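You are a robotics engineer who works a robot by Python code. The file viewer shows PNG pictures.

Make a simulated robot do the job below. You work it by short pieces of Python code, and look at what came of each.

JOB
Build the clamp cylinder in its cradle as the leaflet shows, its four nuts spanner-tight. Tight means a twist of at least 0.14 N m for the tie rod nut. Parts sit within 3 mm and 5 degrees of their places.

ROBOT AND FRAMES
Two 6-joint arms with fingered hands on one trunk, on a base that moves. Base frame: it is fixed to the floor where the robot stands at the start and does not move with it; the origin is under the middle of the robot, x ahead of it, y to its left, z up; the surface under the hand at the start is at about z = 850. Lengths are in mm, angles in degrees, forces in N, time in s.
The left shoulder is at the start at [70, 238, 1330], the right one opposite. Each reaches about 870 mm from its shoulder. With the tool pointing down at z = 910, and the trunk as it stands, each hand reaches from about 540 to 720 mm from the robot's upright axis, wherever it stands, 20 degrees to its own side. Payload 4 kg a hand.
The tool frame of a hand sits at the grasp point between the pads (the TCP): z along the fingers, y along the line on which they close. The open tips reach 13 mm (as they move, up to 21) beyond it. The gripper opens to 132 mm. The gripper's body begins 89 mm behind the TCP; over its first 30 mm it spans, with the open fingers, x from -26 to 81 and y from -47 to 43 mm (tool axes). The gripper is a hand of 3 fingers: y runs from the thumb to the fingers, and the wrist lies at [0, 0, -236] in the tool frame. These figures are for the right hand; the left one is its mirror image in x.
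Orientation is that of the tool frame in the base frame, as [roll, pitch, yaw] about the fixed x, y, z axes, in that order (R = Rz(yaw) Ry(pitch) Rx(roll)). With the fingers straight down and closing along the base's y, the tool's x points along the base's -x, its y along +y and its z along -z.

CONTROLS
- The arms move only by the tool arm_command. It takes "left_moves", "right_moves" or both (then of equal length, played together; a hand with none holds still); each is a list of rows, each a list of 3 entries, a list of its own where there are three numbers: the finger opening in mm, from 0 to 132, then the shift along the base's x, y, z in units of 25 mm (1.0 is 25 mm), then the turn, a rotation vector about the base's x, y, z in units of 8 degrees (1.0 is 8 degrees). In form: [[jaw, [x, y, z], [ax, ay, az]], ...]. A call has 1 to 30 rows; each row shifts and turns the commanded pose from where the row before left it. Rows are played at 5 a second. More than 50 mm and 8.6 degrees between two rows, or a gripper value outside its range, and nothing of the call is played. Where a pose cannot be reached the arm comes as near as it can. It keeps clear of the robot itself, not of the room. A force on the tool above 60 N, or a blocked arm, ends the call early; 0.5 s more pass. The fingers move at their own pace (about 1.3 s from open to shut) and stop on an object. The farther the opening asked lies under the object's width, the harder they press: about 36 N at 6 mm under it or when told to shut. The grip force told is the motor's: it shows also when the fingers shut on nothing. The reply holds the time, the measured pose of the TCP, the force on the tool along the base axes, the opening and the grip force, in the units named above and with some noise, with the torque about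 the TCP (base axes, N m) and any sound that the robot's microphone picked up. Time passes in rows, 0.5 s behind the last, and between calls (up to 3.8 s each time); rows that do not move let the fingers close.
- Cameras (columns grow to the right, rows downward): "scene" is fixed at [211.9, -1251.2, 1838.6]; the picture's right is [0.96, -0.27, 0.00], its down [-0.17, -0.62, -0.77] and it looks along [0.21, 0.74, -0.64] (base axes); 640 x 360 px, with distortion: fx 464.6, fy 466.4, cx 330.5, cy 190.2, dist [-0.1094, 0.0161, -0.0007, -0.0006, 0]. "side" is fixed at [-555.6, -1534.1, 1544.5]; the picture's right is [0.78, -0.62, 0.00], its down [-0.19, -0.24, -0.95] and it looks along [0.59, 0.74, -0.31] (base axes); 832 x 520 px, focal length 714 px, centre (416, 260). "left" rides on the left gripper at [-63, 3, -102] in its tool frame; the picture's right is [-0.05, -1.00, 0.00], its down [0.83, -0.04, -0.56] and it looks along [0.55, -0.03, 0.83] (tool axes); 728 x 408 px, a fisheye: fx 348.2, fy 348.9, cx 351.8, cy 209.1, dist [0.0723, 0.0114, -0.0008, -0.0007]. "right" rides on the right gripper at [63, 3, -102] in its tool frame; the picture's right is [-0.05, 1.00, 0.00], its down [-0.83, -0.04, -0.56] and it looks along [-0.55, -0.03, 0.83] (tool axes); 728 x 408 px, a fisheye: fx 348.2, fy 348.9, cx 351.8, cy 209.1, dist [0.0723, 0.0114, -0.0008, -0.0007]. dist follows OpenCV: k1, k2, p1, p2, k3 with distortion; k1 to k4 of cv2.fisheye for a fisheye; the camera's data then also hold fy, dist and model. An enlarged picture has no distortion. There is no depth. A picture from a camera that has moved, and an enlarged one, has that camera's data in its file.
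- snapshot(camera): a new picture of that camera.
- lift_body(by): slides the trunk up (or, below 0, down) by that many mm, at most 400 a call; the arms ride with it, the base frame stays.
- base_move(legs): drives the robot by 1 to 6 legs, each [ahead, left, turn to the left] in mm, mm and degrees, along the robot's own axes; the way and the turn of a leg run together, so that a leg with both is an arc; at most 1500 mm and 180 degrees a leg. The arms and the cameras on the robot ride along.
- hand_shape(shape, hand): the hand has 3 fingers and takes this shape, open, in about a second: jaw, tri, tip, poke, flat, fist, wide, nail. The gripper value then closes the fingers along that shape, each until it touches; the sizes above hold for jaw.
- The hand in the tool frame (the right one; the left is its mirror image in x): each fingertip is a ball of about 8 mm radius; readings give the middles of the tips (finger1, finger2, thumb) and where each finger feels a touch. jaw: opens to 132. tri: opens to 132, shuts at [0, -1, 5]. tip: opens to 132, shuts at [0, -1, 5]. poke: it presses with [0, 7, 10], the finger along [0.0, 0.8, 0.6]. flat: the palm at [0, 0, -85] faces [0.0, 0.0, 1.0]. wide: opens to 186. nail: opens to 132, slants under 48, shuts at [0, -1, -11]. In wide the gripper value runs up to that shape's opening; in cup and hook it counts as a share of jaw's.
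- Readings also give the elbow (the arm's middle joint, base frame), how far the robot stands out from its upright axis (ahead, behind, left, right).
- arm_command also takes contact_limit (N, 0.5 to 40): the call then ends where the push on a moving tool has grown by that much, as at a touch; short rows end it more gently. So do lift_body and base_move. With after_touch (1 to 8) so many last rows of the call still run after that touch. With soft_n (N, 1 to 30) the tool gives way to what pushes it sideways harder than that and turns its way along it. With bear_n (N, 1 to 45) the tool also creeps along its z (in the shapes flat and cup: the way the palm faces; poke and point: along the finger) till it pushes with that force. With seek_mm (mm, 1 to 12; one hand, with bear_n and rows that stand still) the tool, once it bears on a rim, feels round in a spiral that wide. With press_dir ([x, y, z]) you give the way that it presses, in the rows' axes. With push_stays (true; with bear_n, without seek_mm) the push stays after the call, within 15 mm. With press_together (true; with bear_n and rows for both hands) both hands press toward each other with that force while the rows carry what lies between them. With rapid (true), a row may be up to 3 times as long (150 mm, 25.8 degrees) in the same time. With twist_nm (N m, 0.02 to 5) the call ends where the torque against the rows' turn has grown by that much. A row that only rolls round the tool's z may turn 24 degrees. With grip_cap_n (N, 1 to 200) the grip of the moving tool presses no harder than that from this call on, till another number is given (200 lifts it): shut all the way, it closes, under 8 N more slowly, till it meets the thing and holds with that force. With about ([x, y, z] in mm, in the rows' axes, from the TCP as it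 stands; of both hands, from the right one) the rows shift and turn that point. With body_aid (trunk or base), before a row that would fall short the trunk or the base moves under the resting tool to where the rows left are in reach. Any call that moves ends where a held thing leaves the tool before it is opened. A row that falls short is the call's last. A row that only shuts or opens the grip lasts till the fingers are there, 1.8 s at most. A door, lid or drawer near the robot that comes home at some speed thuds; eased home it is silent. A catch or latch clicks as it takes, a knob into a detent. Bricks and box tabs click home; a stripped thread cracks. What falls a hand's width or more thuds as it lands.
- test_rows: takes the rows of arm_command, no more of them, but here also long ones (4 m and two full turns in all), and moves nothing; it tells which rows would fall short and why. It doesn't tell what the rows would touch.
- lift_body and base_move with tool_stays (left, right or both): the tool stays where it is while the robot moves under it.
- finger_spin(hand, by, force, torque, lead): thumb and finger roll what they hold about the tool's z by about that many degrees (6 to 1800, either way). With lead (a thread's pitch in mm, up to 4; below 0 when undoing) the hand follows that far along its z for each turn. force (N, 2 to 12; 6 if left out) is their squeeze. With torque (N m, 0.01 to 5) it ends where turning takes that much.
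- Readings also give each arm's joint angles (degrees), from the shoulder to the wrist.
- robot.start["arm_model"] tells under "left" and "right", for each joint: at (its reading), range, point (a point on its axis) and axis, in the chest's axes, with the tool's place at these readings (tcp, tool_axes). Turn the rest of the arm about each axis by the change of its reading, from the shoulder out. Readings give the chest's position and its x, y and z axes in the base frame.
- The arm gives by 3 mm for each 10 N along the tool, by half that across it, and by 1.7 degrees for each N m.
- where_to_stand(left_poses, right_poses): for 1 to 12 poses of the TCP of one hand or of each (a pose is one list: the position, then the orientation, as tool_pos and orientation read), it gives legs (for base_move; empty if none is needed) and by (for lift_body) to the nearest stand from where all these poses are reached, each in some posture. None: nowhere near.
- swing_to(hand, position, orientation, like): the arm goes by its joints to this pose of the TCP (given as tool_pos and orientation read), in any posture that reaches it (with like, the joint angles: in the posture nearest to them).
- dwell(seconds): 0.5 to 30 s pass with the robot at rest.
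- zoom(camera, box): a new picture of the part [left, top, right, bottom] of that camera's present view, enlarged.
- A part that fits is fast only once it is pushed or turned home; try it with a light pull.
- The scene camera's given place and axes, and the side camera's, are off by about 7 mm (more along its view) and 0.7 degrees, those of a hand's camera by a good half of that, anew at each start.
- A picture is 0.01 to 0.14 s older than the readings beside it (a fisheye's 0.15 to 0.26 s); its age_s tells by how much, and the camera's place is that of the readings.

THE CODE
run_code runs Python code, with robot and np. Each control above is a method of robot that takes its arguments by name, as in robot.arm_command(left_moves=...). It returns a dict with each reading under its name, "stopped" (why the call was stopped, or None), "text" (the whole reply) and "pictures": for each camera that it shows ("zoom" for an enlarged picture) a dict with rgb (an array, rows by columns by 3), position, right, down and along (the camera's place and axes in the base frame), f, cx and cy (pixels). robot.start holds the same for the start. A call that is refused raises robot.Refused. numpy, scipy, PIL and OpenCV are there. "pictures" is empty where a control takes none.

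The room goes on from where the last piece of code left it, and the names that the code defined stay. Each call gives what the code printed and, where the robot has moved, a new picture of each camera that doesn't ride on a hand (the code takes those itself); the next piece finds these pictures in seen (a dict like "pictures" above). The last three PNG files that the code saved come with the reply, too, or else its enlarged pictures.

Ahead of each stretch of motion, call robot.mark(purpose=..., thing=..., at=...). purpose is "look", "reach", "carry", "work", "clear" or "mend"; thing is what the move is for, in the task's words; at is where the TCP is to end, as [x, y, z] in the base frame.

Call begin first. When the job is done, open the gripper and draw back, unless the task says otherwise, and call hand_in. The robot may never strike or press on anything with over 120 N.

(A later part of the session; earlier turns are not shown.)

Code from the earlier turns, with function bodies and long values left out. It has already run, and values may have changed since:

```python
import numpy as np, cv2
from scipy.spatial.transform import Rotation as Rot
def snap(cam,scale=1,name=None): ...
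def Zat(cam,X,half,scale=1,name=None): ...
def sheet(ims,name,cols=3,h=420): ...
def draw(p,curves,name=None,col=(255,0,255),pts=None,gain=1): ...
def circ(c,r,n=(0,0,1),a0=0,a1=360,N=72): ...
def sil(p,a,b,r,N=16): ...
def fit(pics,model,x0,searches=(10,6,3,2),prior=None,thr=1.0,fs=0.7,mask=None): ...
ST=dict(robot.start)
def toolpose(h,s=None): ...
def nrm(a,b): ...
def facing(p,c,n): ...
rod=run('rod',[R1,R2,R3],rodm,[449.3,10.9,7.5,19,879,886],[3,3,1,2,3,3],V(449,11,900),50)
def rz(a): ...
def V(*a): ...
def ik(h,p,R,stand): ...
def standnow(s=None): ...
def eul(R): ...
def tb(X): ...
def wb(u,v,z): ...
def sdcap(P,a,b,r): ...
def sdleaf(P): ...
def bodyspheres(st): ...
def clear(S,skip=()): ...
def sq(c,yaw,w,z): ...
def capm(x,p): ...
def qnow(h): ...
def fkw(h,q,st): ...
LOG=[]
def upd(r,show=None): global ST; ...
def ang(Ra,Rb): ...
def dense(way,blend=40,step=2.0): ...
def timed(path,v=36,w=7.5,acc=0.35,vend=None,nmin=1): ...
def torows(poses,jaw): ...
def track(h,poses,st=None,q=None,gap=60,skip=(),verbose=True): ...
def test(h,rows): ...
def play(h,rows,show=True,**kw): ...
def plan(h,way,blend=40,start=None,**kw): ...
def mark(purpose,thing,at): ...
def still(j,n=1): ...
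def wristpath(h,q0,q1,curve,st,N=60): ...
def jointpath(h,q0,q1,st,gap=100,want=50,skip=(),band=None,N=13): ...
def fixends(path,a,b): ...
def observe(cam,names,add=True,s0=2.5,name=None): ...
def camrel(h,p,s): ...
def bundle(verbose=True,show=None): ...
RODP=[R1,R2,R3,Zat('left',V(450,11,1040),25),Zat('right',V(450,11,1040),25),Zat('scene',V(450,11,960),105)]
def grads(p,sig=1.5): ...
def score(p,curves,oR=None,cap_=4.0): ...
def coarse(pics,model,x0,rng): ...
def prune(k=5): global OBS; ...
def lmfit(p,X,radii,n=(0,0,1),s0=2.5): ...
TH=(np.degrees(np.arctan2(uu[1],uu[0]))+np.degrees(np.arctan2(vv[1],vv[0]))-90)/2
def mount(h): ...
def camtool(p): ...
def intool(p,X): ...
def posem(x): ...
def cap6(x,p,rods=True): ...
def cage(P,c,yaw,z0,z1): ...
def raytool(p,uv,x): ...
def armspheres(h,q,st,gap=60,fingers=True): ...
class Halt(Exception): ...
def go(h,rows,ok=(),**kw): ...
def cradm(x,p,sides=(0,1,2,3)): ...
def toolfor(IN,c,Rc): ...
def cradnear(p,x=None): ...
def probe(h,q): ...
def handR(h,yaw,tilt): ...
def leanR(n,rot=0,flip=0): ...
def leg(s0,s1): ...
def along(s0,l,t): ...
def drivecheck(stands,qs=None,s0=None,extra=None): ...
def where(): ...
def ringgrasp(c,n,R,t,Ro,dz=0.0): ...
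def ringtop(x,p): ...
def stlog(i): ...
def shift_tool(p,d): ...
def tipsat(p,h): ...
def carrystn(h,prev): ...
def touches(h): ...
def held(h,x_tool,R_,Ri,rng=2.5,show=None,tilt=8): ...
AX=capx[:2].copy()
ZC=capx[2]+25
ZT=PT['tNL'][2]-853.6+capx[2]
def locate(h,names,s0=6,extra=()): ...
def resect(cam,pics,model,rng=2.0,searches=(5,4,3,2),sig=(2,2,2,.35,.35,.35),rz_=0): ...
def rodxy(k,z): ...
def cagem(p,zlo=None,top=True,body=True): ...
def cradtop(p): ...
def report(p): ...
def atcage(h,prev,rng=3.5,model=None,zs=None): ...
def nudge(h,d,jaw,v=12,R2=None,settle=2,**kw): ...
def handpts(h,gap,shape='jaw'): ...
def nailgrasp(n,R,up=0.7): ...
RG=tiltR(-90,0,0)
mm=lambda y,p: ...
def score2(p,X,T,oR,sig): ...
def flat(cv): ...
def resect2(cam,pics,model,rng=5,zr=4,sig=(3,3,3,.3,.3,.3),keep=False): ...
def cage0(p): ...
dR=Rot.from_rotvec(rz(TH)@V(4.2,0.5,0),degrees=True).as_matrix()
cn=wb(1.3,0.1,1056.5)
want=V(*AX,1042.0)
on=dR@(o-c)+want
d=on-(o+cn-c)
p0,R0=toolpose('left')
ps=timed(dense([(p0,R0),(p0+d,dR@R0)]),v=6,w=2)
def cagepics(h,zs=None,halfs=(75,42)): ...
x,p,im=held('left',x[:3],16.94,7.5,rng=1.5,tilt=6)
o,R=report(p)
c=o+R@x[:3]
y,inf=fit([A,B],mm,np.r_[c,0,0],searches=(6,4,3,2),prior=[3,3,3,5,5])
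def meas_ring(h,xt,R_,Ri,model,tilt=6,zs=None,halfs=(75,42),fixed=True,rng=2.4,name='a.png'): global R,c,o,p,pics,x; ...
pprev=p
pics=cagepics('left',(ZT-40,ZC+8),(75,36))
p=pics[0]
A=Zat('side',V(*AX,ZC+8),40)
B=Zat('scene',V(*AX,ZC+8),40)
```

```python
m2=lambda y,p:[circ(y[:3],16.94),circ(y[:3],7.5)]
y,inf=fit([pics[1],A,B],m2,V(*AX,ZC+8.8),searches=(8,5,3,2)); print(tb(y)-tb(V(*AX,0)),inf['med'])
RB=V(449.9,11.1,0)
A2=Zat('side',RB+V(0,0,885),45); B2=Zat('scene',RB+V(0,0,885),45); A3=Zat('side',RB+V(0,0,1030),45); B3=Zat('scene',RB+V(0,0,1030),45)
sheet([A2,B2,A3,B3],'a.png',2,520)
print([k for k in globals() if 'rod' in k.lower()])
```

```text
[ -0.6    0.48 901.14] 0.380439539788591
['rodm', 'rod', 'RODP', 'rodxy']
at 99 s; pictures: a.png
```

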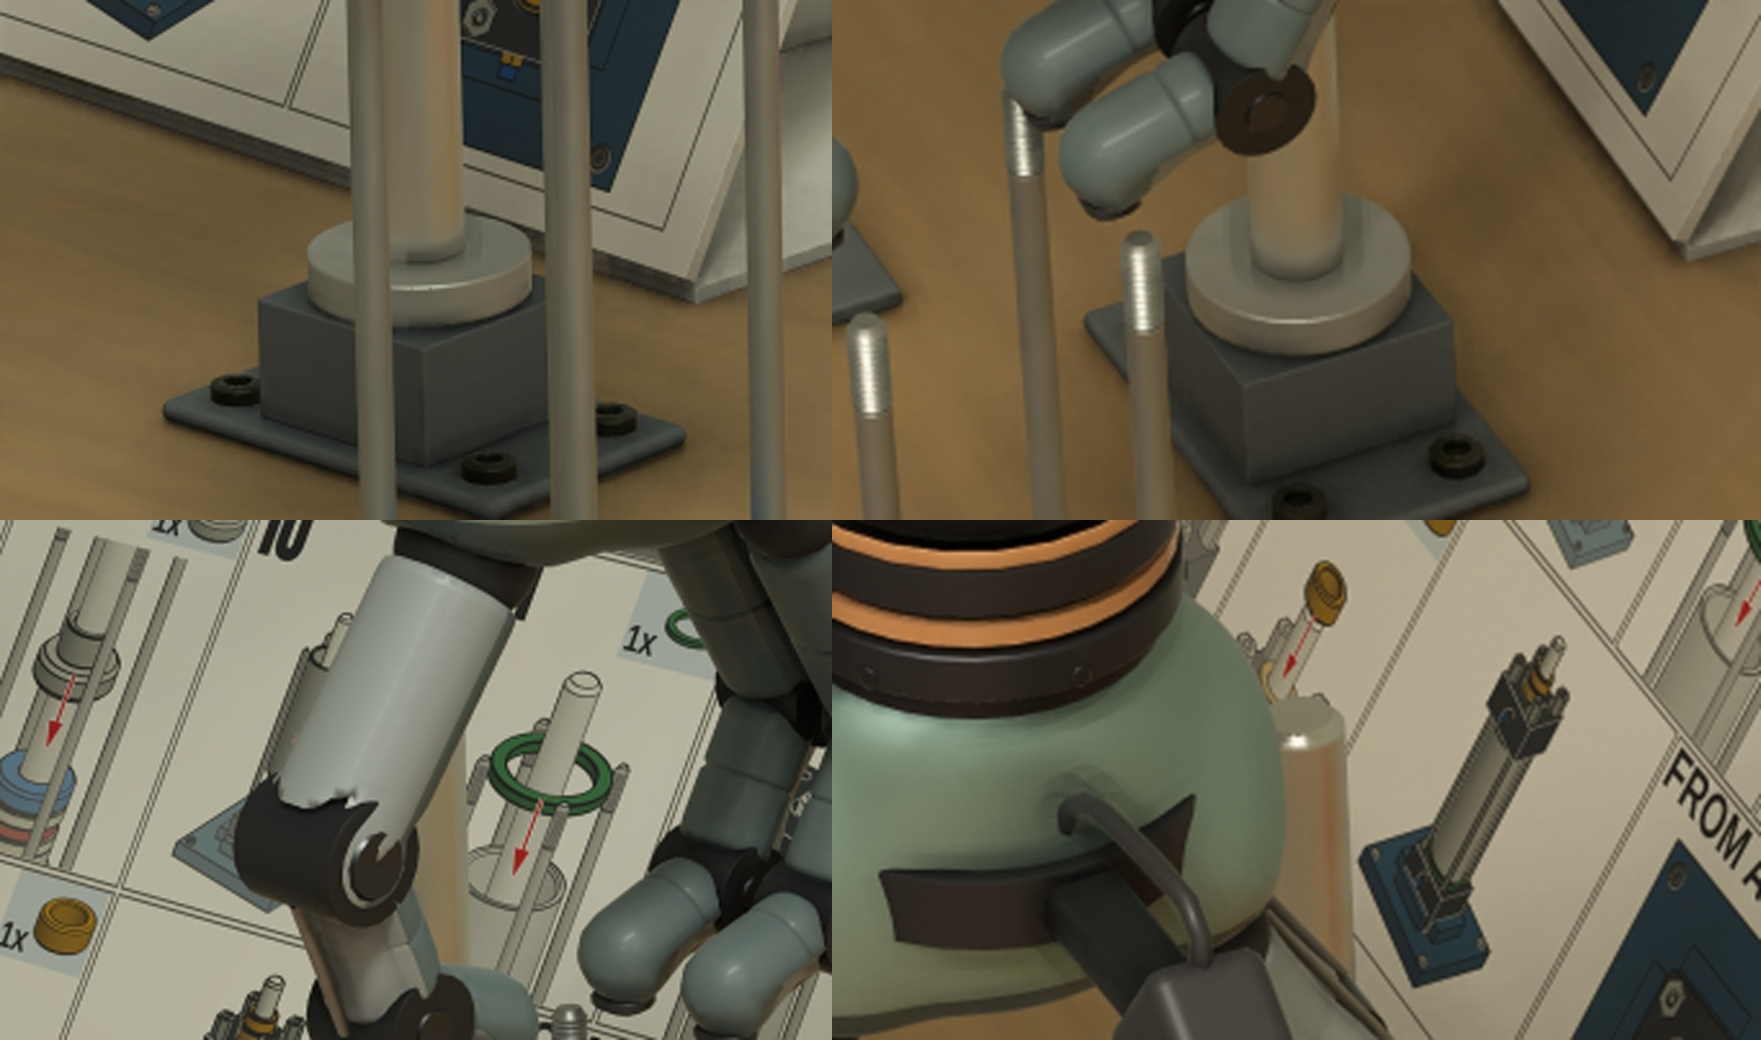

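```python
st=standnow(); print(st,where())
def leanv(yaw,t):  # rotation that makes 'down' lean toward bench heading yaw by t
    return Rot.from_rotvec(rz(TH+yaw)@V(0,-t,0),degrees=True).as_matrix()
for u,v in((10,0),(0,-10),(25,0),(0,0)):
  for yaw,t in((0,0),(-44,4),(-44,8),(-44,12),(-44,-4),(-44,-8),(46,8),(-134,8),(-90,18)):
    Rr=leanv(yaw,t)@RG; P=wb(u+2,v+1,1038+19.3*np.sin(np.radians(abs(t))))-Rr@V(0,0,143)
    so=ik('left',P,Rr,st); print((u,v),yaw,t,round(P[2]),[np.round(so[i]).tolist() for i in(0,2)] if so else None)
for tt in (0,8,16):
    so=ik('left',wb(120,149,1021),leanv(-30,tt)@RG,st); print(np.round(so[0]) if so else None)
```

```text
(-303.0, -1.8, -46.9, 1491.8) [-617.38  301.69 1491.8   -59.4 ]
(10, 0) 0 0 1181 [[42.0, 21.0, 76.0, 17.0, -119.0, 54.0], [-59.0, 159.0, 76.0, 165.0, -45.0, 52.0]]
(10, 0) -44 4 1182 [[37.0, 22.0, 84.0, 20.0, -118.0, 56.0], [-55.0, 158.0, 84.0, 159.0, -37.0, 57.0]]
(10, 0) -44 8 1182 [[33.0, 24.0, 92.0, 22.0, -116.0, 59.0], [-51.0, 156.0, 92.0, 151.0, -30.0, 64.0]]
(10, 0) -44 12 1182 [[28.0, 25.0, 98.0, 23.0, -114.0, 62.0], [-49.0, 155.0, 98.0, 138.0, -23.0, 76.0]]
(10, 0) -44 -4 1182 [[47.0, 20.0, 66.0, 15.0, -119.0, 51.0], [-63.0, 160.0, 66.0, 169.0, -53.0, 49.0]]
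(10, 0) -44 -8 1182 [[53.0, 18.0, 55.0, 12.0, -118.0, 49.0], [-69.0, 162.0, 55.0, 172.0, -63.0, 47.0]]
(10, 0) 46 8 1182 [[44.0, 14.0, 75.0, 2.0, -120.0, 51.0], [-60.0, 166.0, 75.0, 160.0, -46.0, 62.0]]
(10, 0) -134 8 1182 [[41.0, 28.0, 75.0, 32.0, -116.0, 55.0], [-58.0, 152.0, 75.0, 171.0, -46.0, 42.0]]
(10, 0) -90 18 1180 [[22.0, 42.0, 96.0, 52.0, -100.0, 66.0], [-46.0, 138.0, 96.0, 152.0, -24.0, 50.0]]
(0, -10) 0 0 1181 [[42.0, 19.0, 76.0, 16.0, -119.0, 54.0], [-59.0, 161.0, 76.0, 166.0, -44.0, 53.0]]
(0, -10) -44 4 1182 [[38.0, 20.0, 84.0, 18.0, -118.0, 57.0], [-55.0, 160.0, 84.0, 161.0, -36.0, 57.0]]
(0, -10) -44 8 1182 [[33.0, 21.0, 92.0, 19.0, -117.0, 59.0], [-52.0, 159.0, 92.0, 153.0, -29.0, 64.0]]
(0, -10) -44 12 1182 [[29.0, 23.0, 98.0, 20.0, -115.0, 61.0], [-49.0, 157.0, 98.0, 141.0, -22.0, 75.0]]
(0, -10) -44 -4 1182 [[48.0, 18.0, 67.0, 14.0, -119.0, 52.0], [-63.0, 162.0, 67.0, 170.0, -53.0, 50.0]]
(0, -10) -44 -8 1182 [[54.0, 17.0, 56.0, 11.0, -118.0, 50.0], [-69.0, 163.0, 56.0, 173.0, -63.0, 48.0]]
(0, -10) 46 8 1182 [[44.0, 12.0, 75.0, 0.0, -120.0, 51.0], [-60.0, 168.0, 75.0, 161.0, -47.0, 63.0]]
(0, -10) -134 8 1182 [[41.0, 26.0, 75.0, 31.0, -116.0, 56.0], [-58.0, 154.0, 75.0, 172.0, -45.0, 42.0]]
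(0, -10) -90 18 1180 [[23.0, 39.0, 97.0, 49.0, -102.0, 67.0], [-47.0, 141.0, 97.0, 154.0, -23.0, 50.0]]
(25, 0) 0 0 1181 [[44.0, 22.0, 72.0, 17.0, -117.0, 52.0], [-60.0, 158.0, 72.0, 166.0, -47.0, 50.0]]
(25, 0) -44 4 1182 [[39.0, 23.0, 81.0, 20.0, -116.0, 55.0], [-56.0, 157.0, 81.0, 160.0, -39.0, 55.0]]
(25, 0) -44 8 1182 [[34.0, 25.0, 88.0, 22.0, -115.0, 58.0], [-53.0, 155.0, 88.0, 152.0, -31.0, 62.0]]
(25, 0) -44 12 1182 [[29.0, 27.0, 95.0, 24.0, -113.0, 60.0], [-50.0, 153.0, 95.0, 141.0, -25.0, 72.0]]
(25, 0) -44 -4 1182 [[50.0, 20.0, 62.0, 15.0, -117.0, 49.0], [-65.0, 160.0, 62.0, 170.0, -56.0, 47.0]]
(25, 0) -44 -8 1182 [[56.0, 19.0, 50.0, 11.0, -115.0, 47.0], [-72.0, 161.0, 50.0, 173.0, -66.0, 45.0]]
(25, 0) 46 8 1182 [[45.0, 15.0, 72.0, 3.0, -119.0, 50.0], [-62.0, 165.0, 72.0, 160.0, -48.0, 60.0]]
(25, 0) -134 8 1182 [[43.0, 28.0, 70.0, 31.0, -114.0, 53.0], [-60.0, 152.0, 70.0, 172.0, -48.0, 40.0]]
(25, 0) -90 18 1180 [[24.0, 42.0, 93.0, 51.0, -100.0, 64.0], [-48.0, 138.0, 93.0, 155.0, -26.0, 46.0]]
(0, 0) 0 0 1181 [[41.0, 20.0, 78.0, 17.0, -120.0, 55.0], [-58.0, 160.0, 78.0, 165.0, -43.0, 54.0]]
(0, 0) -44 4 1182 [[36.0, 21.0, 86.0, 19.0, -119.0, 57.0], [-54.0, 159.0, 86.0, 159.0, -36.0, 58.0]]
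(0, 0) -44 8 1182 [[32.0, 23.0, 93.0, 21.0, -117.0, 60.0], [-51.0, 157.0, 93.0, 150.0, -29.0, 66.0]]
(0, 0) -44 12 1182 [[27.0, 24.0, 100.0, 23.0, -115.0, 62.0], [-48.0, 156.0, 100.0, 137.0, -22.0, 78.0]]
(0, 0) -44 -4 1182 [[46.0, 19.0, 69.0, 15.0, -120.0, 52.0], [-62.0, 161.0, 69.0, 169.0, -52.0, 50.0]]
(0, 0) -44 -8 1182 [[52.0, 18.0, 59.0, 13.0, -119.0, 50.0], [-67.0, 162.0, 59.0, 172.0, -61.0, 48.0]]
(0, 0) 46 8 1182 [[43.0, 13.0, 77.0, 2.0, -122.0, 52.0], [-59.0, 167.0, 77.0, 160.0, -45.0, 63.0]]
(0, 0) -134 8 1182 [[39.0, 27.0, 77.0, 33.0, -116.0, 57.0], [-57.0, 153.0, 77.0, 171.0, -44.0, 43.0]]
(0, 0) -90 18 1180 [[21.0, 42.0, 98.0, 52.0, -101.0, 68.0], [-45.0, 138.0, 98.0, 149.0, -23.0, 53.0]]
[ 29.  37.  55.  32. -90.  39.]
[ 19.  40.  67.  36. -84.  45.]
[ 11.  43.  76.  36. -76.  51.]
at 99 s; pictures: none, as the robot has not moved
```

```python
for yaw in(-60,-75,-90,-105):
  for t in(8,10,12,15):
    Rr=leanv(yaw,t)@RG; out=[]
    for u,v,z in((2,40,1180),(2,1,1180),(2,1,1040),(122,150,1020),(122,150,1060)):
        so=ik('left',wb(u,v,z),Rr,st); out.append(np.round(so[0][4]) if so else None)
    print(yaw,t,out)
print(rod, RODP if np.ndim(RODP) else '')
for l in LOG:
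    if l.get('right_finger_force',0)>2: print(l['t'],l['right_finger_gap'],l['right_finger_force'],l['right_fingertips'],l.get('right_touch'))
```

```text
4,  0.09]), 'along': array([-0.09, -0.03, -1.  ]), 'f': 565.2, 'cx': -120.44999999999999, 'cy': 563.4000000000001, 'age_s': 0.244, 'rgb': array([[[162, 159, 139],
        [162, 158, 139],
        [161, 157, 138],
        ...,
        [ 46,  12,   6],
        [ 45,  12,   7],
        [ 45,  13,   7]],

       [[162, 159, 139],
        [162, 157, 139],
        [161, 156, 137],
        ...,
        [ 46,  12,   6],
        [ 45,  12,   7],
        [ 44,  13,   7]],

       [[162, 158, 138],
        [162, 157, 138],
        [161, 156, 137],
        ...,
        [ 46,  12,   6],
        [ 45,  12,   6],
        [ 44,  12,   6]],

       ...,

       [[ 71,  72,  64],
        [ 70,  71,  64],
        [ 69,  71,  64],
        ...,
        [139, 123,  89],
        [135, 119,  86],
        [133, 117,  85]],

       [[ 71,  72,  65],
        [ 71,  72,  65],
        [ 70,  72,  65],
        ...,
        [101,  87,  60],
        [ 95,  82,  56],
        [ 93,  81,  55]],

       [[ 71,  72,  65],
        [ 71,  72,  65],
        [ 70,  72,  65],
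        ...,
        [ 73,  61,  38],
        [ 67,  57,  35],
        [ 65,  56,  34]]], shape=(1092, 1092, 3), dtype=uint8), 'R0': array([[ 0.05, -1.  ,  0.02],
       [-0.99, -0.04,  0.09],
       [-0.09, -0.03, -1.  ]]), 'o0': array([ 445.2,  241.3, 1047. ]), 'cam': 'left', 'st': 0, 'fy': 565.2, '_s': array([[[206.03, 203.44, 191.02],
        [205.95, 203.29, 190.89],
        [205.81, 203.09, 190.66],
        ...,
        [112.73,  64.7 ,  50.56],
        [112.25,  64.54,  51.65],
        [112.  ,  64.58,  52.09]],

       [[206.04, 203.4 , 190.93],
        [205.96, 203.26, 190.82],
        [205.83, 203.07, 190.59],
        ...,
        [112.69,  64.62,  50.31],
        [112.26,  64.45,  51.33],
        [112.03,  64.48,  51.71]],

       [[206.1 , 203.37, 190.78],
        [206.04, 203.26, 190.69],
        [205.93, 203.09, 190.49],
        ...,
        [112.69,  64.48,  49.91],
        [112.39,  64.31,  50.62],
        [112.21,  64.31,  50.85]],

       ...,

       [[137.41, 138.86, 131.86],
        [137.15, 138.81, 131.83],
        [136.48, 138.73, 131.73],
        ...,
        [186.45, 174.71, 148.72],
        [184.2 , 172.72, 146.69],
        [183.38, 171.97, 145.95]],

       [[137.97, 139.22, 132.44],
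        [137.7 , 139.21, 132.39],
        [136.97, 139.17, 132.22],
        ...,
        [170.35, 158.97, 133.81],
        [167.22, 156.26, 131.05],
        [166.06, 155.26, 130.04]],

       [[138.16, 139.35, 132.66],
        [137.88, 139.34, 132.6 ],
        [137.13, 139.31, 132.39],
        ...,
        [162.78, 151.53, 126.64],
        [159.32, 148.57, 123.6 ],
        [158.03, 147.48, 122.49]]], shape=(1092, 1092, 3), dtype=float32), '_sig': 1.2}, {'position': array([ 446.9,  239.3, 1209.3]), 'right': array([ 0.05, -1.  ,  0.02]), 'down': array([-0.99, -0.04,  0.09]), 'along': array([-0.09, -0.03, -1.  ]), 'f': 1917.0, 'cx': -2047.9, 'cy': 443.5, 'age_s': 0.24, 'rgb': array([[[129, 107,  72],
        [128, 107,  72],
        [126, 106,  72],
        ...,
        [143, 119,  79],
        [143, 120,  79],
        [144, 121,  79]],

       [[128, 107,  72],
        [129, 108,  73],
        [129, 107,  73],
        ...,
        [144, 120,  80],
        [142, 119,  79],
        [143, 120,  79]],

       [[129, 108,  73],
        [129, 108,  73],
        [129, 107,  73],
        ...,
        [143, 119,  79],
        [143, 120,  80],
        [143, 120,  80]],

       ...,

       [[ 90, 109, 119],
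        [ 90, 109, 119],
        [ 90, 109, 118],
        ...,
        [142, 118,  78],
        [143, 119,  79],
        [143, 120,  79]],

       [[ 90, 109, 119],
        [ 90, 109, 118],
        [ 89, 108, 117],
        ...,
        [143, 119,  78],
        [143, 118,  78],
        [143, 119,  79]],

       [[ 89, 109, 119],
        [ 90, 109, 118],
        [ 91, 109, 118],
        ...,
        [142, 117,  77],
        [142, 117,  78],
        [143, 118,  79]]], shape=(728, 728, 3), dtype=uint8), 'R0': array([[ 0.05, -1.  ,  0.02],
       [-0.99, -0.04,  0.09],
       [-0.09, -0.03, -1.  ]]), 'o0': array([ 446.9,  239.3, 1209.3]), 'cam': 'left', 'st': 1, 'fy': 1917.0}, {'position': array([ 349.3, -360.3, 1294.5]), 'right': array([0.05, 1.  , 0.  ]), 'down': array([ 0.83, -0.04,  0.55]), 'along': array([ 0.55, -0.03, -0.83]), 'f': 2518.5, 'cx': -3273.3, 'cy': 1048.6, 'age_s': 0.213, 'rgb': array([[[121,  90,  55],
        [120,  88,  54],
        [121,  90,  56],
        ...,
        [130,  97,  60],
        [130,  96,  60],
        [130,  96,  61]],

       [[121,  91,  56],
        [121,  89,  55],
        [121,  90,  56],
        ...,
        [130,  96,  59],
        [129,  95,  59],
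        [128,  95,  59]],

       [[120,  90,  55],
        [121,  90,  56],
        [121,  90,  56],
        ...,
        [127,  94,  57],
        [127,  94,  57],
        [127,  95,  58]],

       ...,

       [[176, 159, 134],
        [172, 155, 130],
        [162, 145, 122],
        ...,
        [104, 109, 100],
        [104, 108, 100],
        [103, 107,  99]],

       [[175, 158, 132],
        [177, 159, 133],
        [173, 155, 131],
        ...,
        [105, 110, 102],
        [103, 107,  99],
        [103, 107, 100]],

       [[175, 158, 132],
        [178, 161, 134],
        [177, 160, 134],
        ...,
        [104, 108, 100],
        [104, 108, 100],
        [104, 108, 101]]], shape=(728, 728, 3), dtype=uint8), 'R0': array([[ 0.05,  1.  ,  0.  ],
       [ 0.83, -0.04,  0.55],
       [ 0.55, -0.03, -0.83]]), 'o0': array([ 349.3, -360.3, 1294.5]), 'cam': 'right', 'st': 1, 'fy': 2518.5}, {'position': array([  211.9, -1251.2,  1838.6]), 'right': array([ 0.96, -0.27,  0.  ]), 'down': array([-0.17, -0.62, -0.77]), 'along': array([ 0.21,  0.74, -0.64]), 'f': 2654.9, 'cx': 506.0, 'cy': 427.3, 'age_s': 0.045, 'rgb': array([[[105,  83,  50],
        [106,  83,  50],
        [106,  83,  49],
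        ...,
        [ 85,  69,  40],
        [ 85,  68,  40],
        [ 86,  67,  40]],

       [[105,  83,  49],
        [106,  83,  49],
        [107,  85,  51],
        ...,
        [ 86,  70,  41],
        [ 84,  67,  39],
        [ 86,  68,  40]],

       [[107,  84,  51],
        [106,  84,  50],
        [106,  84,  50],
        ...,
        [ 85,  68,  40],
        [ 85,  69,  41],
        [ 85,  68,  40]],

       ...,

       [[ 57,  56,  49],
        [ 58,  59,  51],
        [ 61,  61,  53],
        ...,
        [120,  96,  59],
        [121,  97,  61],
        [121,  97,  61]],

       [[ 57,  56,  49],
        [ 52,  52,  44],
        [ 51,  49,  40],
        ...,
        [120,  95,  59],
        [121,  96,  61],
        [119,  95,  60]],

       [[ 49,  48,  41],
        [ 36,  35,  27],
        [ 33,  28,  18],
        ...,
        [120,  95,  59],
        [120,  94,  59],
        [120,  95,  60]]], shape=(358, 640, 3), dtype=uint8), 'R0': array([[ 0.96, -0.27,  0.  ],
       [-0.17, -0.62, -0.77],
       [ 0.21,  0.74, -0.64]]), 'o0': array([  211.9, -1251.2,  1838.6]), 'cam': 'scene', 'st': 1, 'fy': 2654.9}]
20.8 56.0 7.4 [[12.6, 36.1, 4.8], [-12.0, 36.2, 5.1], [0.2, -36.4, 3.6]] [[12.3, 30.7, 5.0], [-10.3, 29.5, 4.5], [0.2, -29.9, 4.4]]
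23.5 54.1 30.5 [[12.3, 35.1, 5.6], [-12.0, 34.7, 5.1], [-0.3, -34.8, 4.0]] [[12.1, 29.6, 4.5], [-11.4, 30.4, 4.9], [-0.4, -29.4, 4.5]]
27.1 54.0 30.1 [[12.3, 35.1, 5.6], [-12.0, 34.7, 5.1], [-0.3, -34.8, 4.0]] [[11.8, 30.6, 5.3], [-10.9, 30.4, 5.6], [-0.1, -29.6, 4.1]]
28.1 54.0 29.6 [[12.3, 35.1, 5.6], [-12.0, 34.7, 5.1], [-0.3, -34.8, 4.0]] [[11.5, 29.9, 4.7], [-10.9, 29.6, 5.5], [-0.8, -30.1, 3.9]]
29.5 54.0 29.7 [[12.3, 35.1, 5.6], [-12.0, 34.7, 5.1], [-0.3, -34.8, 4.0]] [[12.3, 29.3, 5.1], [-10.9, 30.2, 5.2], [0.5, -29.9, 3.4]]
31.4 54.0 30.2 [[12.3, 35.1, 5.6], [-12.0, 34.7, 5.1], [-0.3, -34.8, 4.0]] [[12.0, 30.9, 4.4], [-10.9, 30.1, 4.4], [-0.3, -30.2, 3.6]]
32.5 55.8 3.4 [[11.9, 36.0, 4.6], [-12.0, 36.1, 5.4], [0.1, -37.3, 4.9]] [[12.2, 29.8, 5.0], [-10.4, 29.7, 7.3], [-0.3, -30.2, 4.1]]
at 99 s; pictures: none, as the robot has not moved
```

```python
for yaw in(-60,-75,-90,-105):
  for t in(8,10,12,15):
    Rr=leanv(yaw,t)@RG; out=[]
    for u,v,z in((2,40,1180),(2,1,1180),(2,1,1040),(122,150,1020),(122,150,1060)):
        so=ik('left',wb(u,v,z),Rr,st); out.append(int(np.round(so[0][4])) if so else None)
    print(yaw,t,out)
print(np.round(rod,2) if isinstance(rod,np.ndarray) else type(rod))
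import glob; print(sorted(f for f in glob.glob('*.png') if 'zoom' not in f and not f[0].isdigit()))
```

```text
-60 8 [-115, -114, -94, -82, -87]
-60 10 [-113, -113, -93, -80, -85]
-60 12 [-111, -111, -91, -78, -82]
-60 15 [-107, -108, -88, -74, -78]
-75 8 [-114, -114, -94, -83, -88]
-75 10 [-112, -112, -93, -81, -85]
-75 12 [-110, -111, -91, -78, -83]
-75 15 [-106, -107, -88, -75, -79]
-90 8 [-114, -114, -94, -84, -89]
-90 10 [-112, -113, -93, -82, -87]
-90 12 [-110, -111, -91, -80, -85]
-90 15 [-106, -108, -89, -78, -81]
-105 8 [-115, -115, -95, -85, -90]
-105 10 [-113, -113, -94, -84, -89]
-105 12 [-111, -112, -93, -83, -87]
-105 15 [-107, -109, -90, -81, -85]
[449.9   11.14   7.99  19.29 880.96 888.05]
['a.png', 'b.png', 'c.png', 'l.png', 'r.png', 'z1.png', 'z2.png', 'z3.png']
at 99 s; pictures: none, as the robot has not moved
```

```python
OFF=rz(TH)@V(1.5,1.4,-3.5)
RR=leanv(-90,12)@RG
grip=V(rod[0],rod[1],1044-17); tgt=grip-RR@V(0.5,2.3,-11)+OFF
p0,R0=toolpose('left')
ps=plan('left',[(p0+V(0,0,32),R0),(tgt+V(0,0,55),RR),(tgt,RR)],blend=[22,26],v=26,acc=.3)
track('left',ps,gap=40,skip=('rod','cage')); print(np.round([tb(q[0]) for q in ps]).tolist())
mark('reach','piston rod',tgt)
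go('left',torows(ps,np.r_[27,27,np.full(len(ps)-3,34)])+still(34,2))
pprev=p; snap('left'); carrystn('left',pprev)
P1=Zat('left',grip,32); P2=Zat('left',V(rod[0],rod[1],888),45); A=Zat('side',grip,40); B=Zat('scene',grip,40)
def rodmodel(x,p,zt=1044): return sil(p,V(x[0],x[1],895),V(x[0],x[1],zt-3),8,30)+[circ(V(x[0],x[1],zt),6,N=24),circ(V(x[0],x[1],888),19.3,N=48)]
sheet([draw(q,rodmodel(rod,q)) for q in(P1,P2,A,B)],'a.png',2,520)
```

```text
13 rows; q min [  19.   15.   59.   10. -104.   38.] max [ 37.  47.  72.  52. -79.  51.] end [ 20.  43.  60.  50. -79.  38.] margin 10.7 max step 5.8 clear (103, 'leaflet/finger')
[[2.0, 1.0, 1033.0], [2.0, 1.0, 1040.0], [3.0, 1.0, 1055.0], [13.0, 14.0, 1065.0], [28.0, 34.0, 1066.0], [44.0, 53.0, 1066.0], [59.0, 73.0, 1066.0], [75.0, 93.0, 1067.0], [90.0, 112.0, 1067.0], [105.0, 132.0, 1067.0], [118.0, 148.0, 1055.0], [120.0, 150.0, 1034.0], [120.0, 150.0, 1020.0], [120.0, 150.0, 1013.0]]
t=102.5 left tb=[ 119.68  147.35 1012.3 ] pos=[450.0, 7.1, 1012.3] ori=[179.9, 11.6, 102.2] F=[0.2, 0.3, 0.2] T=[0.0, 0.0, -0.01] gap=32.2 grip=0.1 q=[ 19.  43.  61.  49. -80.  39.]
   stopped: None | left_mean force: [0.2, -0.07, 0.16] | right_mean force: [-0.11, -0.1, -0.33] | left joints allow a turn about the tool's z of: [210.0, -130.0]
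at 103 s; pictures: scene, side, a.png
```

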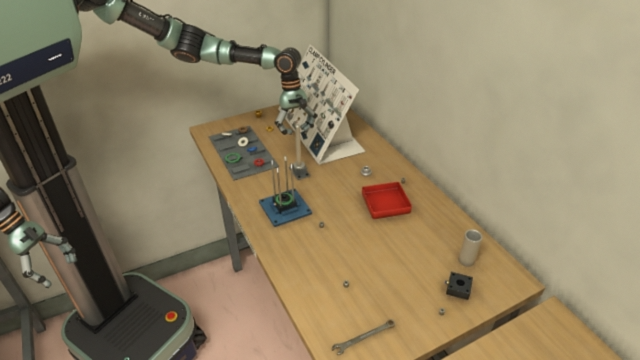

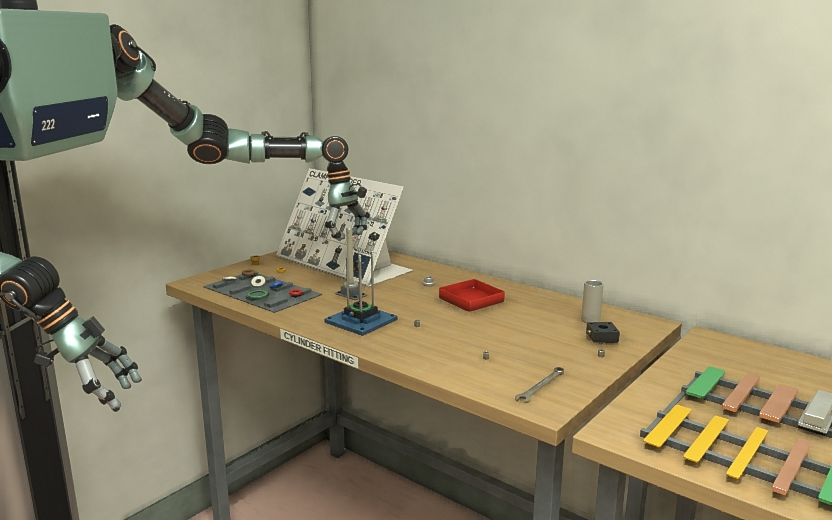

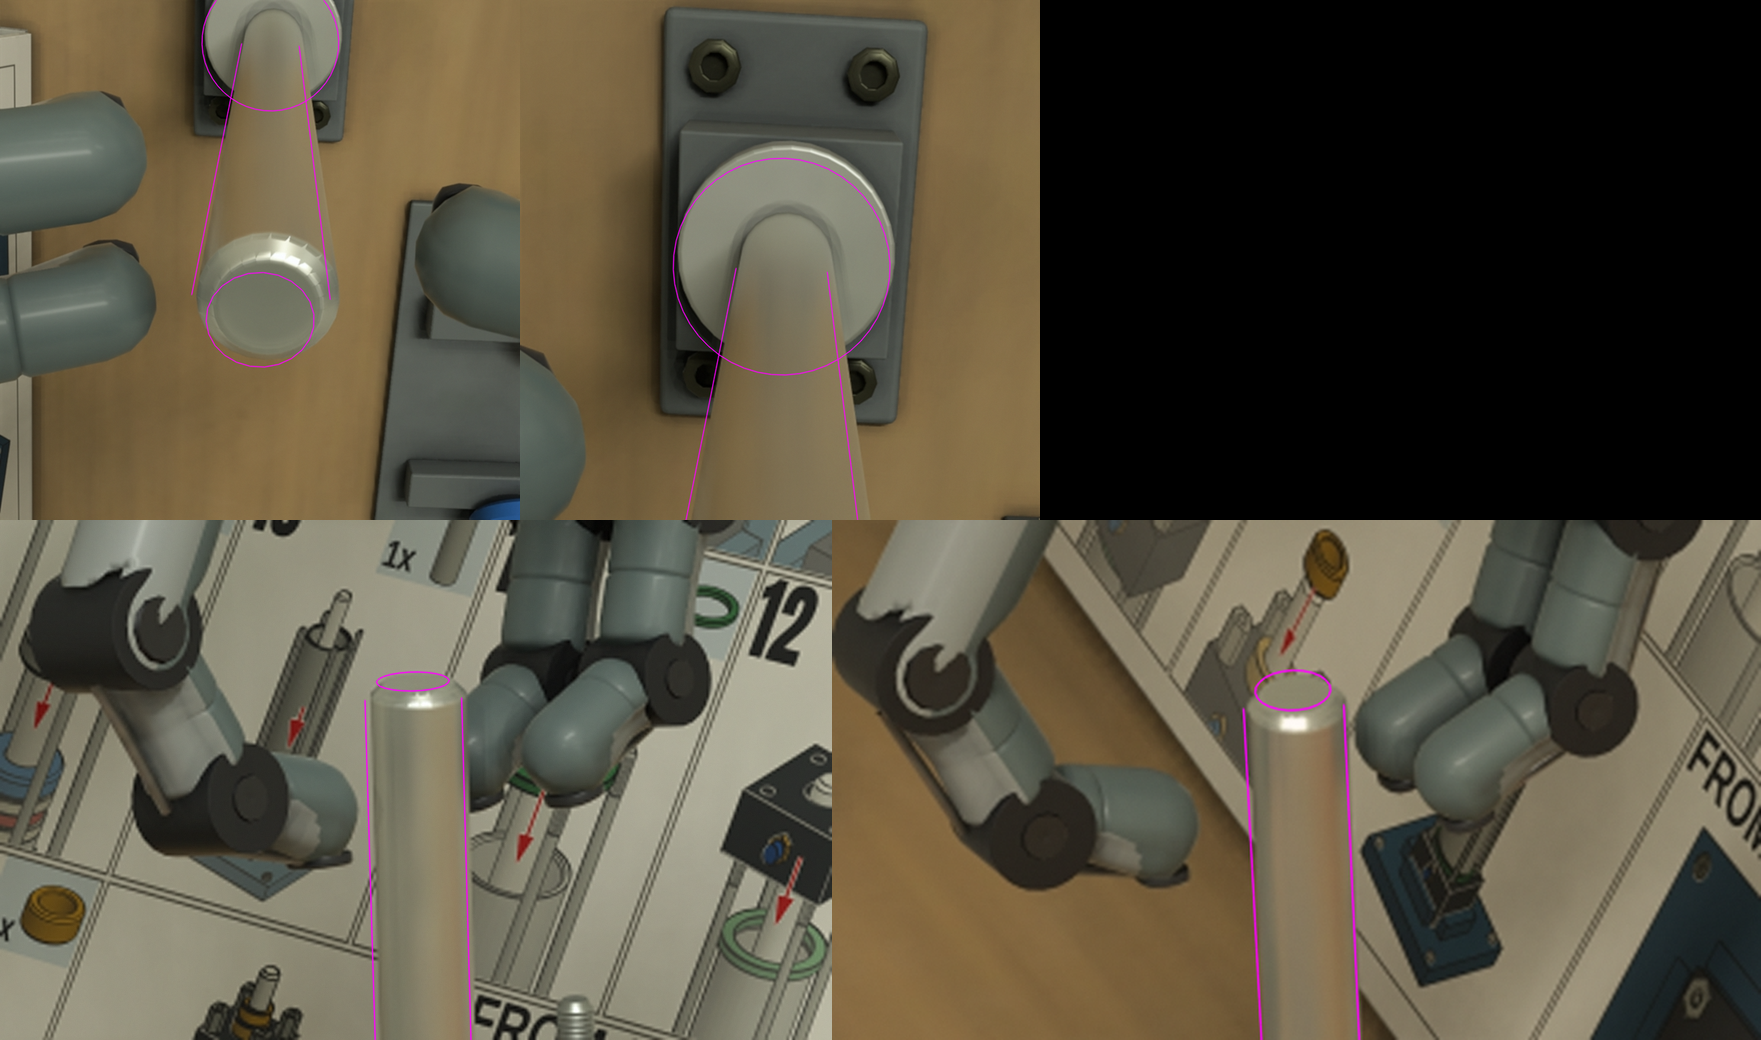

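```python
def rodpose(y,p,L=155.5,fl=True):
    "y: top centre xyz, tilt a,b"
    t=y[:3]; n=nrm(y[3],y[4]); a=facing(p,t,n)
    cv=sil(p,t-n*4,t-n*(L-8),8,40)+[circ(t,5.9,n,N=24)]
    if fl: cv+=[circ(t-n*L,19.3,n,a-140,a+140,N=48)]
    return cv
A4=Zat('side',V(rod[0],rod[1],900),45); B4=Zat('scene',V(rod[0],rod[1],900),45)
y,inf=fit([A,B,A4,B4],rodpose,V(rod[0],rod[1],1043.5,0,0),searches=(6,4,3,2),prior=[2,2,2,.3,.3]); print(y,inf['med']); RODY=y.copy()
resect2('left',[P1,P2],lambda q:rodpose(RODY,q),rng=2.4,zr=2,keep=True,sig=(3,3,3,.15,.15,.15))
o,R=report(P1); n=nrm(*RODY[3:]); t=(RODY[:3]-o)@R; nt=n@R; print('top in tool',t,'at z=-11:',t+nt*(-11-t[2])/nt[2]); print(ST['left_fingertips'])
sheet([draw(q,rodpose(RODY,q)) for q in(P1,P2,A,B)],'a.png',2,520)
```

```text
[ 450.71   10.85 1043.26   -0.5     0.37] 0.5460909159828571
  station [ 1.94  1.33 -1.85  0.24  0.46  0.  ] med 0.34
  tool by camera tb [ 119.07  148.3  1014.88] [-179.67   11.91   90.05] reading tb [ 119.68  147.35 1012.3 ]
top in tool [ -3.36   1.96 -28.3 ] at z=-11: [  0.16   1.91 -11.  ]
[[-12.2, 24.9, -11.3], [11.8, 24.9, -10.6], [0.1, -26.4, -11.9]]
at 103 s; pictures: a.png
```

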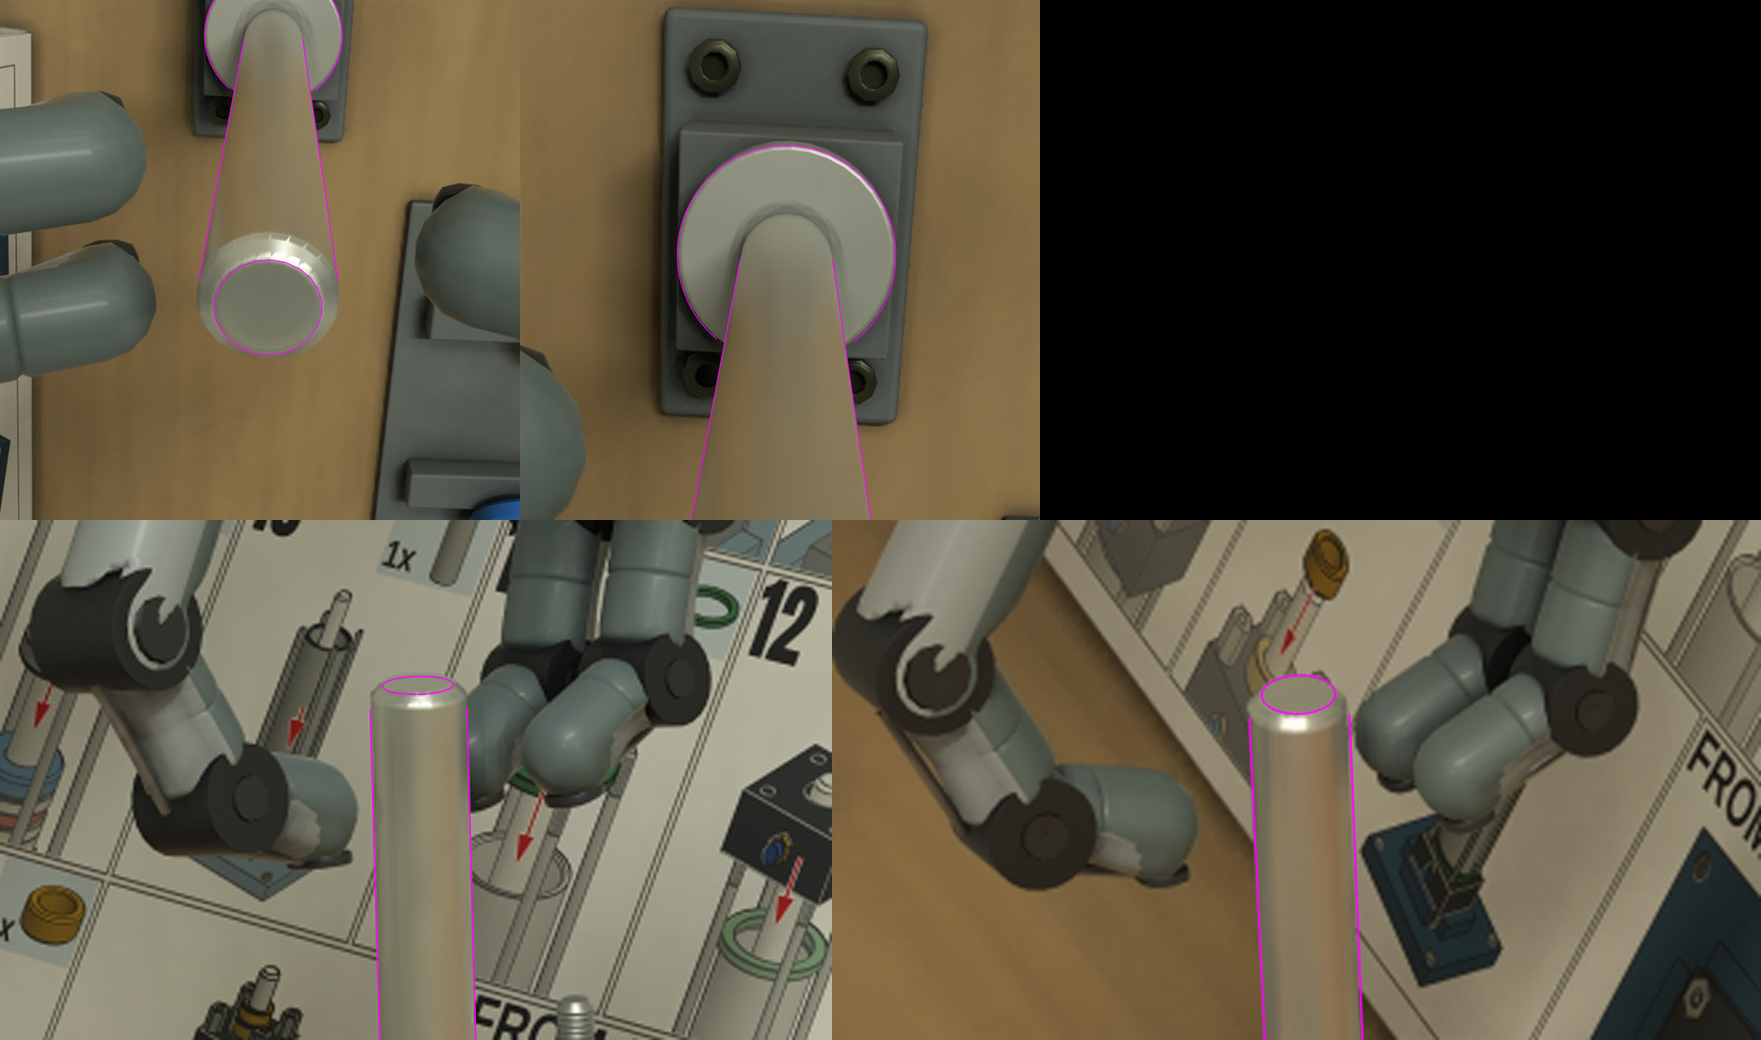

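```python
go('left',still(0,2),grip_cap_n=10)
print(ST['left_touch'],ST['left_fingertips'])
pprev=P1; snap('left'); carrystn('left',pprev)
P1=Zat('left',grip,32); A=Zat('side',grip,40); B=Zat('scene',grip,40)
sheet([draw(q,rodpose(RODY,q)) for q in(P1,A,B)],'a.png',3,440)
```

```text
t=104.4 left tb=[ 119.56  147.27 1011.9 ] pos=[449.9, 7.0, 1011.9] ori=[179.9, 11.5, 102.2] F=[0.9, 0.2, 0.6] T=[0.03, -0.03, -0.01] gap=8.4 grip=7.7 q=[ 19.  43.  61.  49. -80.  39.]
   stopped: None | left_mean force: [0.13, 0.24, 0.07] | left_touch: [[-5.5, 5.0, -12.7], [7.3, 7.3, -2.8], [-0.4, -7.7, -12.8]] | right_mean force: [0.02, -0.3, -0.12] | left joints allow a turn about the tool's z of: [210.0, -130.0]
[[-5.5, 5.0, -12.7], [7.3, 7.3, -2.8], [-0.4, -7.7, -12.8]] [[-12.1, 9.1, -12.2], [11.6, 12.0, -11.2], [-0.2, -14.5, -12.5]]
at 104 s; pictures: scene, side, a.png
```

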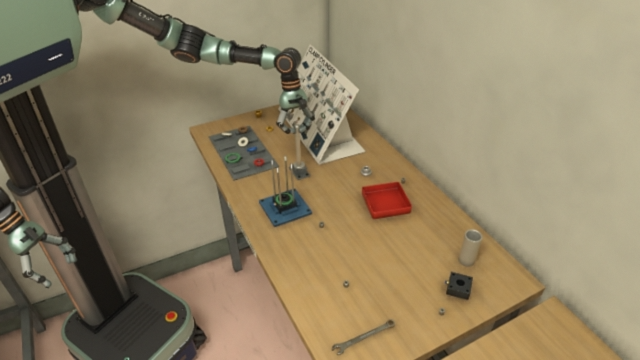

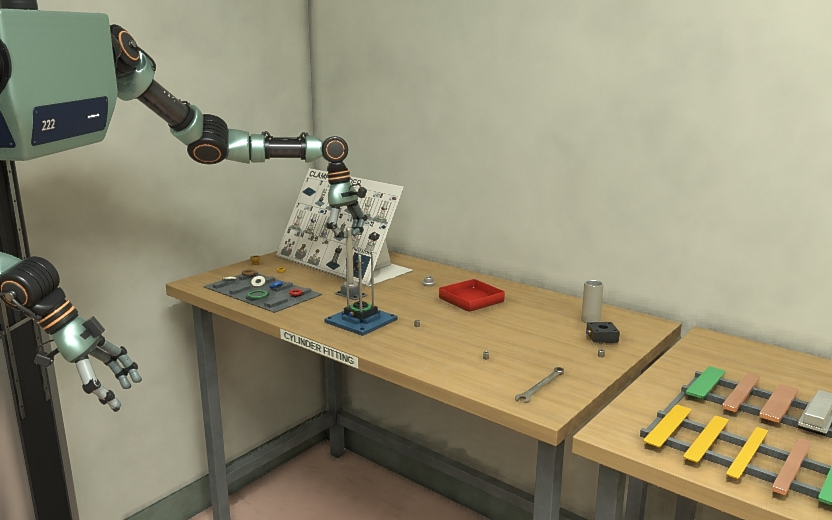

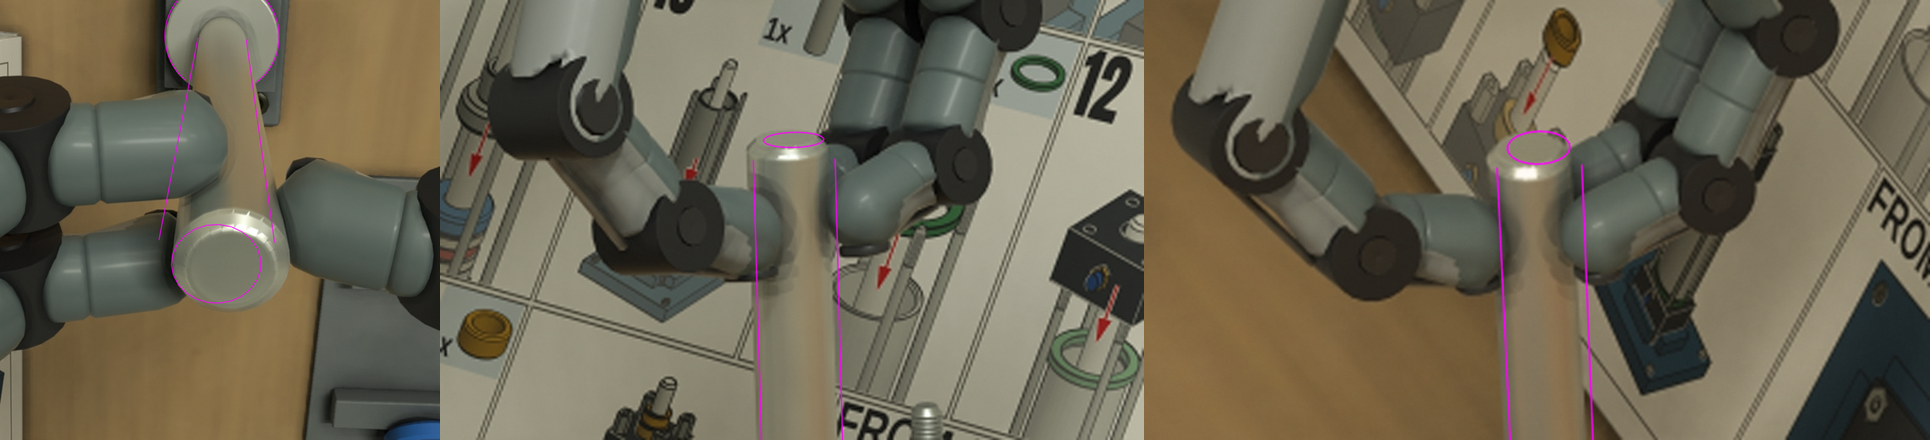

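```python
p0,R0=toolpose('left'); mark('carry','piston rod',p0+V(0,0,45))
ps=timed(dense([(p0,R0),(p0+V(0,0,45),R0)]),v=12,acc=.3)
go('left',still(0,1)+torows(ps,0)+still(0,2),grip_cap_n=20)
print(ST['left_touch'],ST['left_fingertips'])
pprev=P1; snap('left'); carrystn('left',pprev)
g2=grip+V(0,0,45); P1=Zat('left',g2,32); A=Zat('side',g2,40); B=Zat('scene',g2,40); A4=Zat('side',V(rod[0],rod[1],920),45); B4=Zat('scene',V(rod[0],rod[1],920),45); P2=Zat('left',V(rod[0],rod[1],933),40)
y0=RODY+V(-1.5,0,44,0,0); y=coarse([A,B,A4,B4],rodpose,y0,{0:(2,1),1:(2,1),2:(2,1),3:(3,1),4:(3,1)})
y,inf=fit([A,B,A4,B4],rodpose,y,searches=(6,4,3,2),prior=[2,2,2,3,3]); print(y,inf['med'])
sheet([draw(q,rodpose(y,q)) for q in(P1,A,B,P2,A4,B4)],'a.png',3,440)
```

```text
t=106.7 left tb=[ 120.06  149.52 1056.6 ] pos=[449.9, 9.3, 1056.6] ori=[-179.8, 12.0, 102.3] F=[0.0, -0.6, -3.2] T=[0.01, 0.0, -0.02] gap=4.9 grip=20.2 q=[ 18.  47.  68.  53. -85.  43.]
   stopped: None | left_mean force: [0.39, 0.45, -2.89] | left_touch: [[-6.7, 5.6, -11.2], [6.4, 6.6, -3.2], [1.3, -7.2, -7.8]] | right_mean force: [-0.19, 0.11, 0.14] | left joints allow a turn about the tool's z of: [210.0, -120.0]
[[-6.7, 5.6, -11.2], [6.4, 6.6, -3.2], [1.3, -7.2, -7.8]] [[-12.4, 7.5, -12.0], [12.0, 12.1, -10.4], [-1.0, -12.4, -12.0]]
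[ 448.98   11.49 1086.94   -3.55    0.67] 0.6308237748131762
at 107 s; pictures: scene, side, a.png
```

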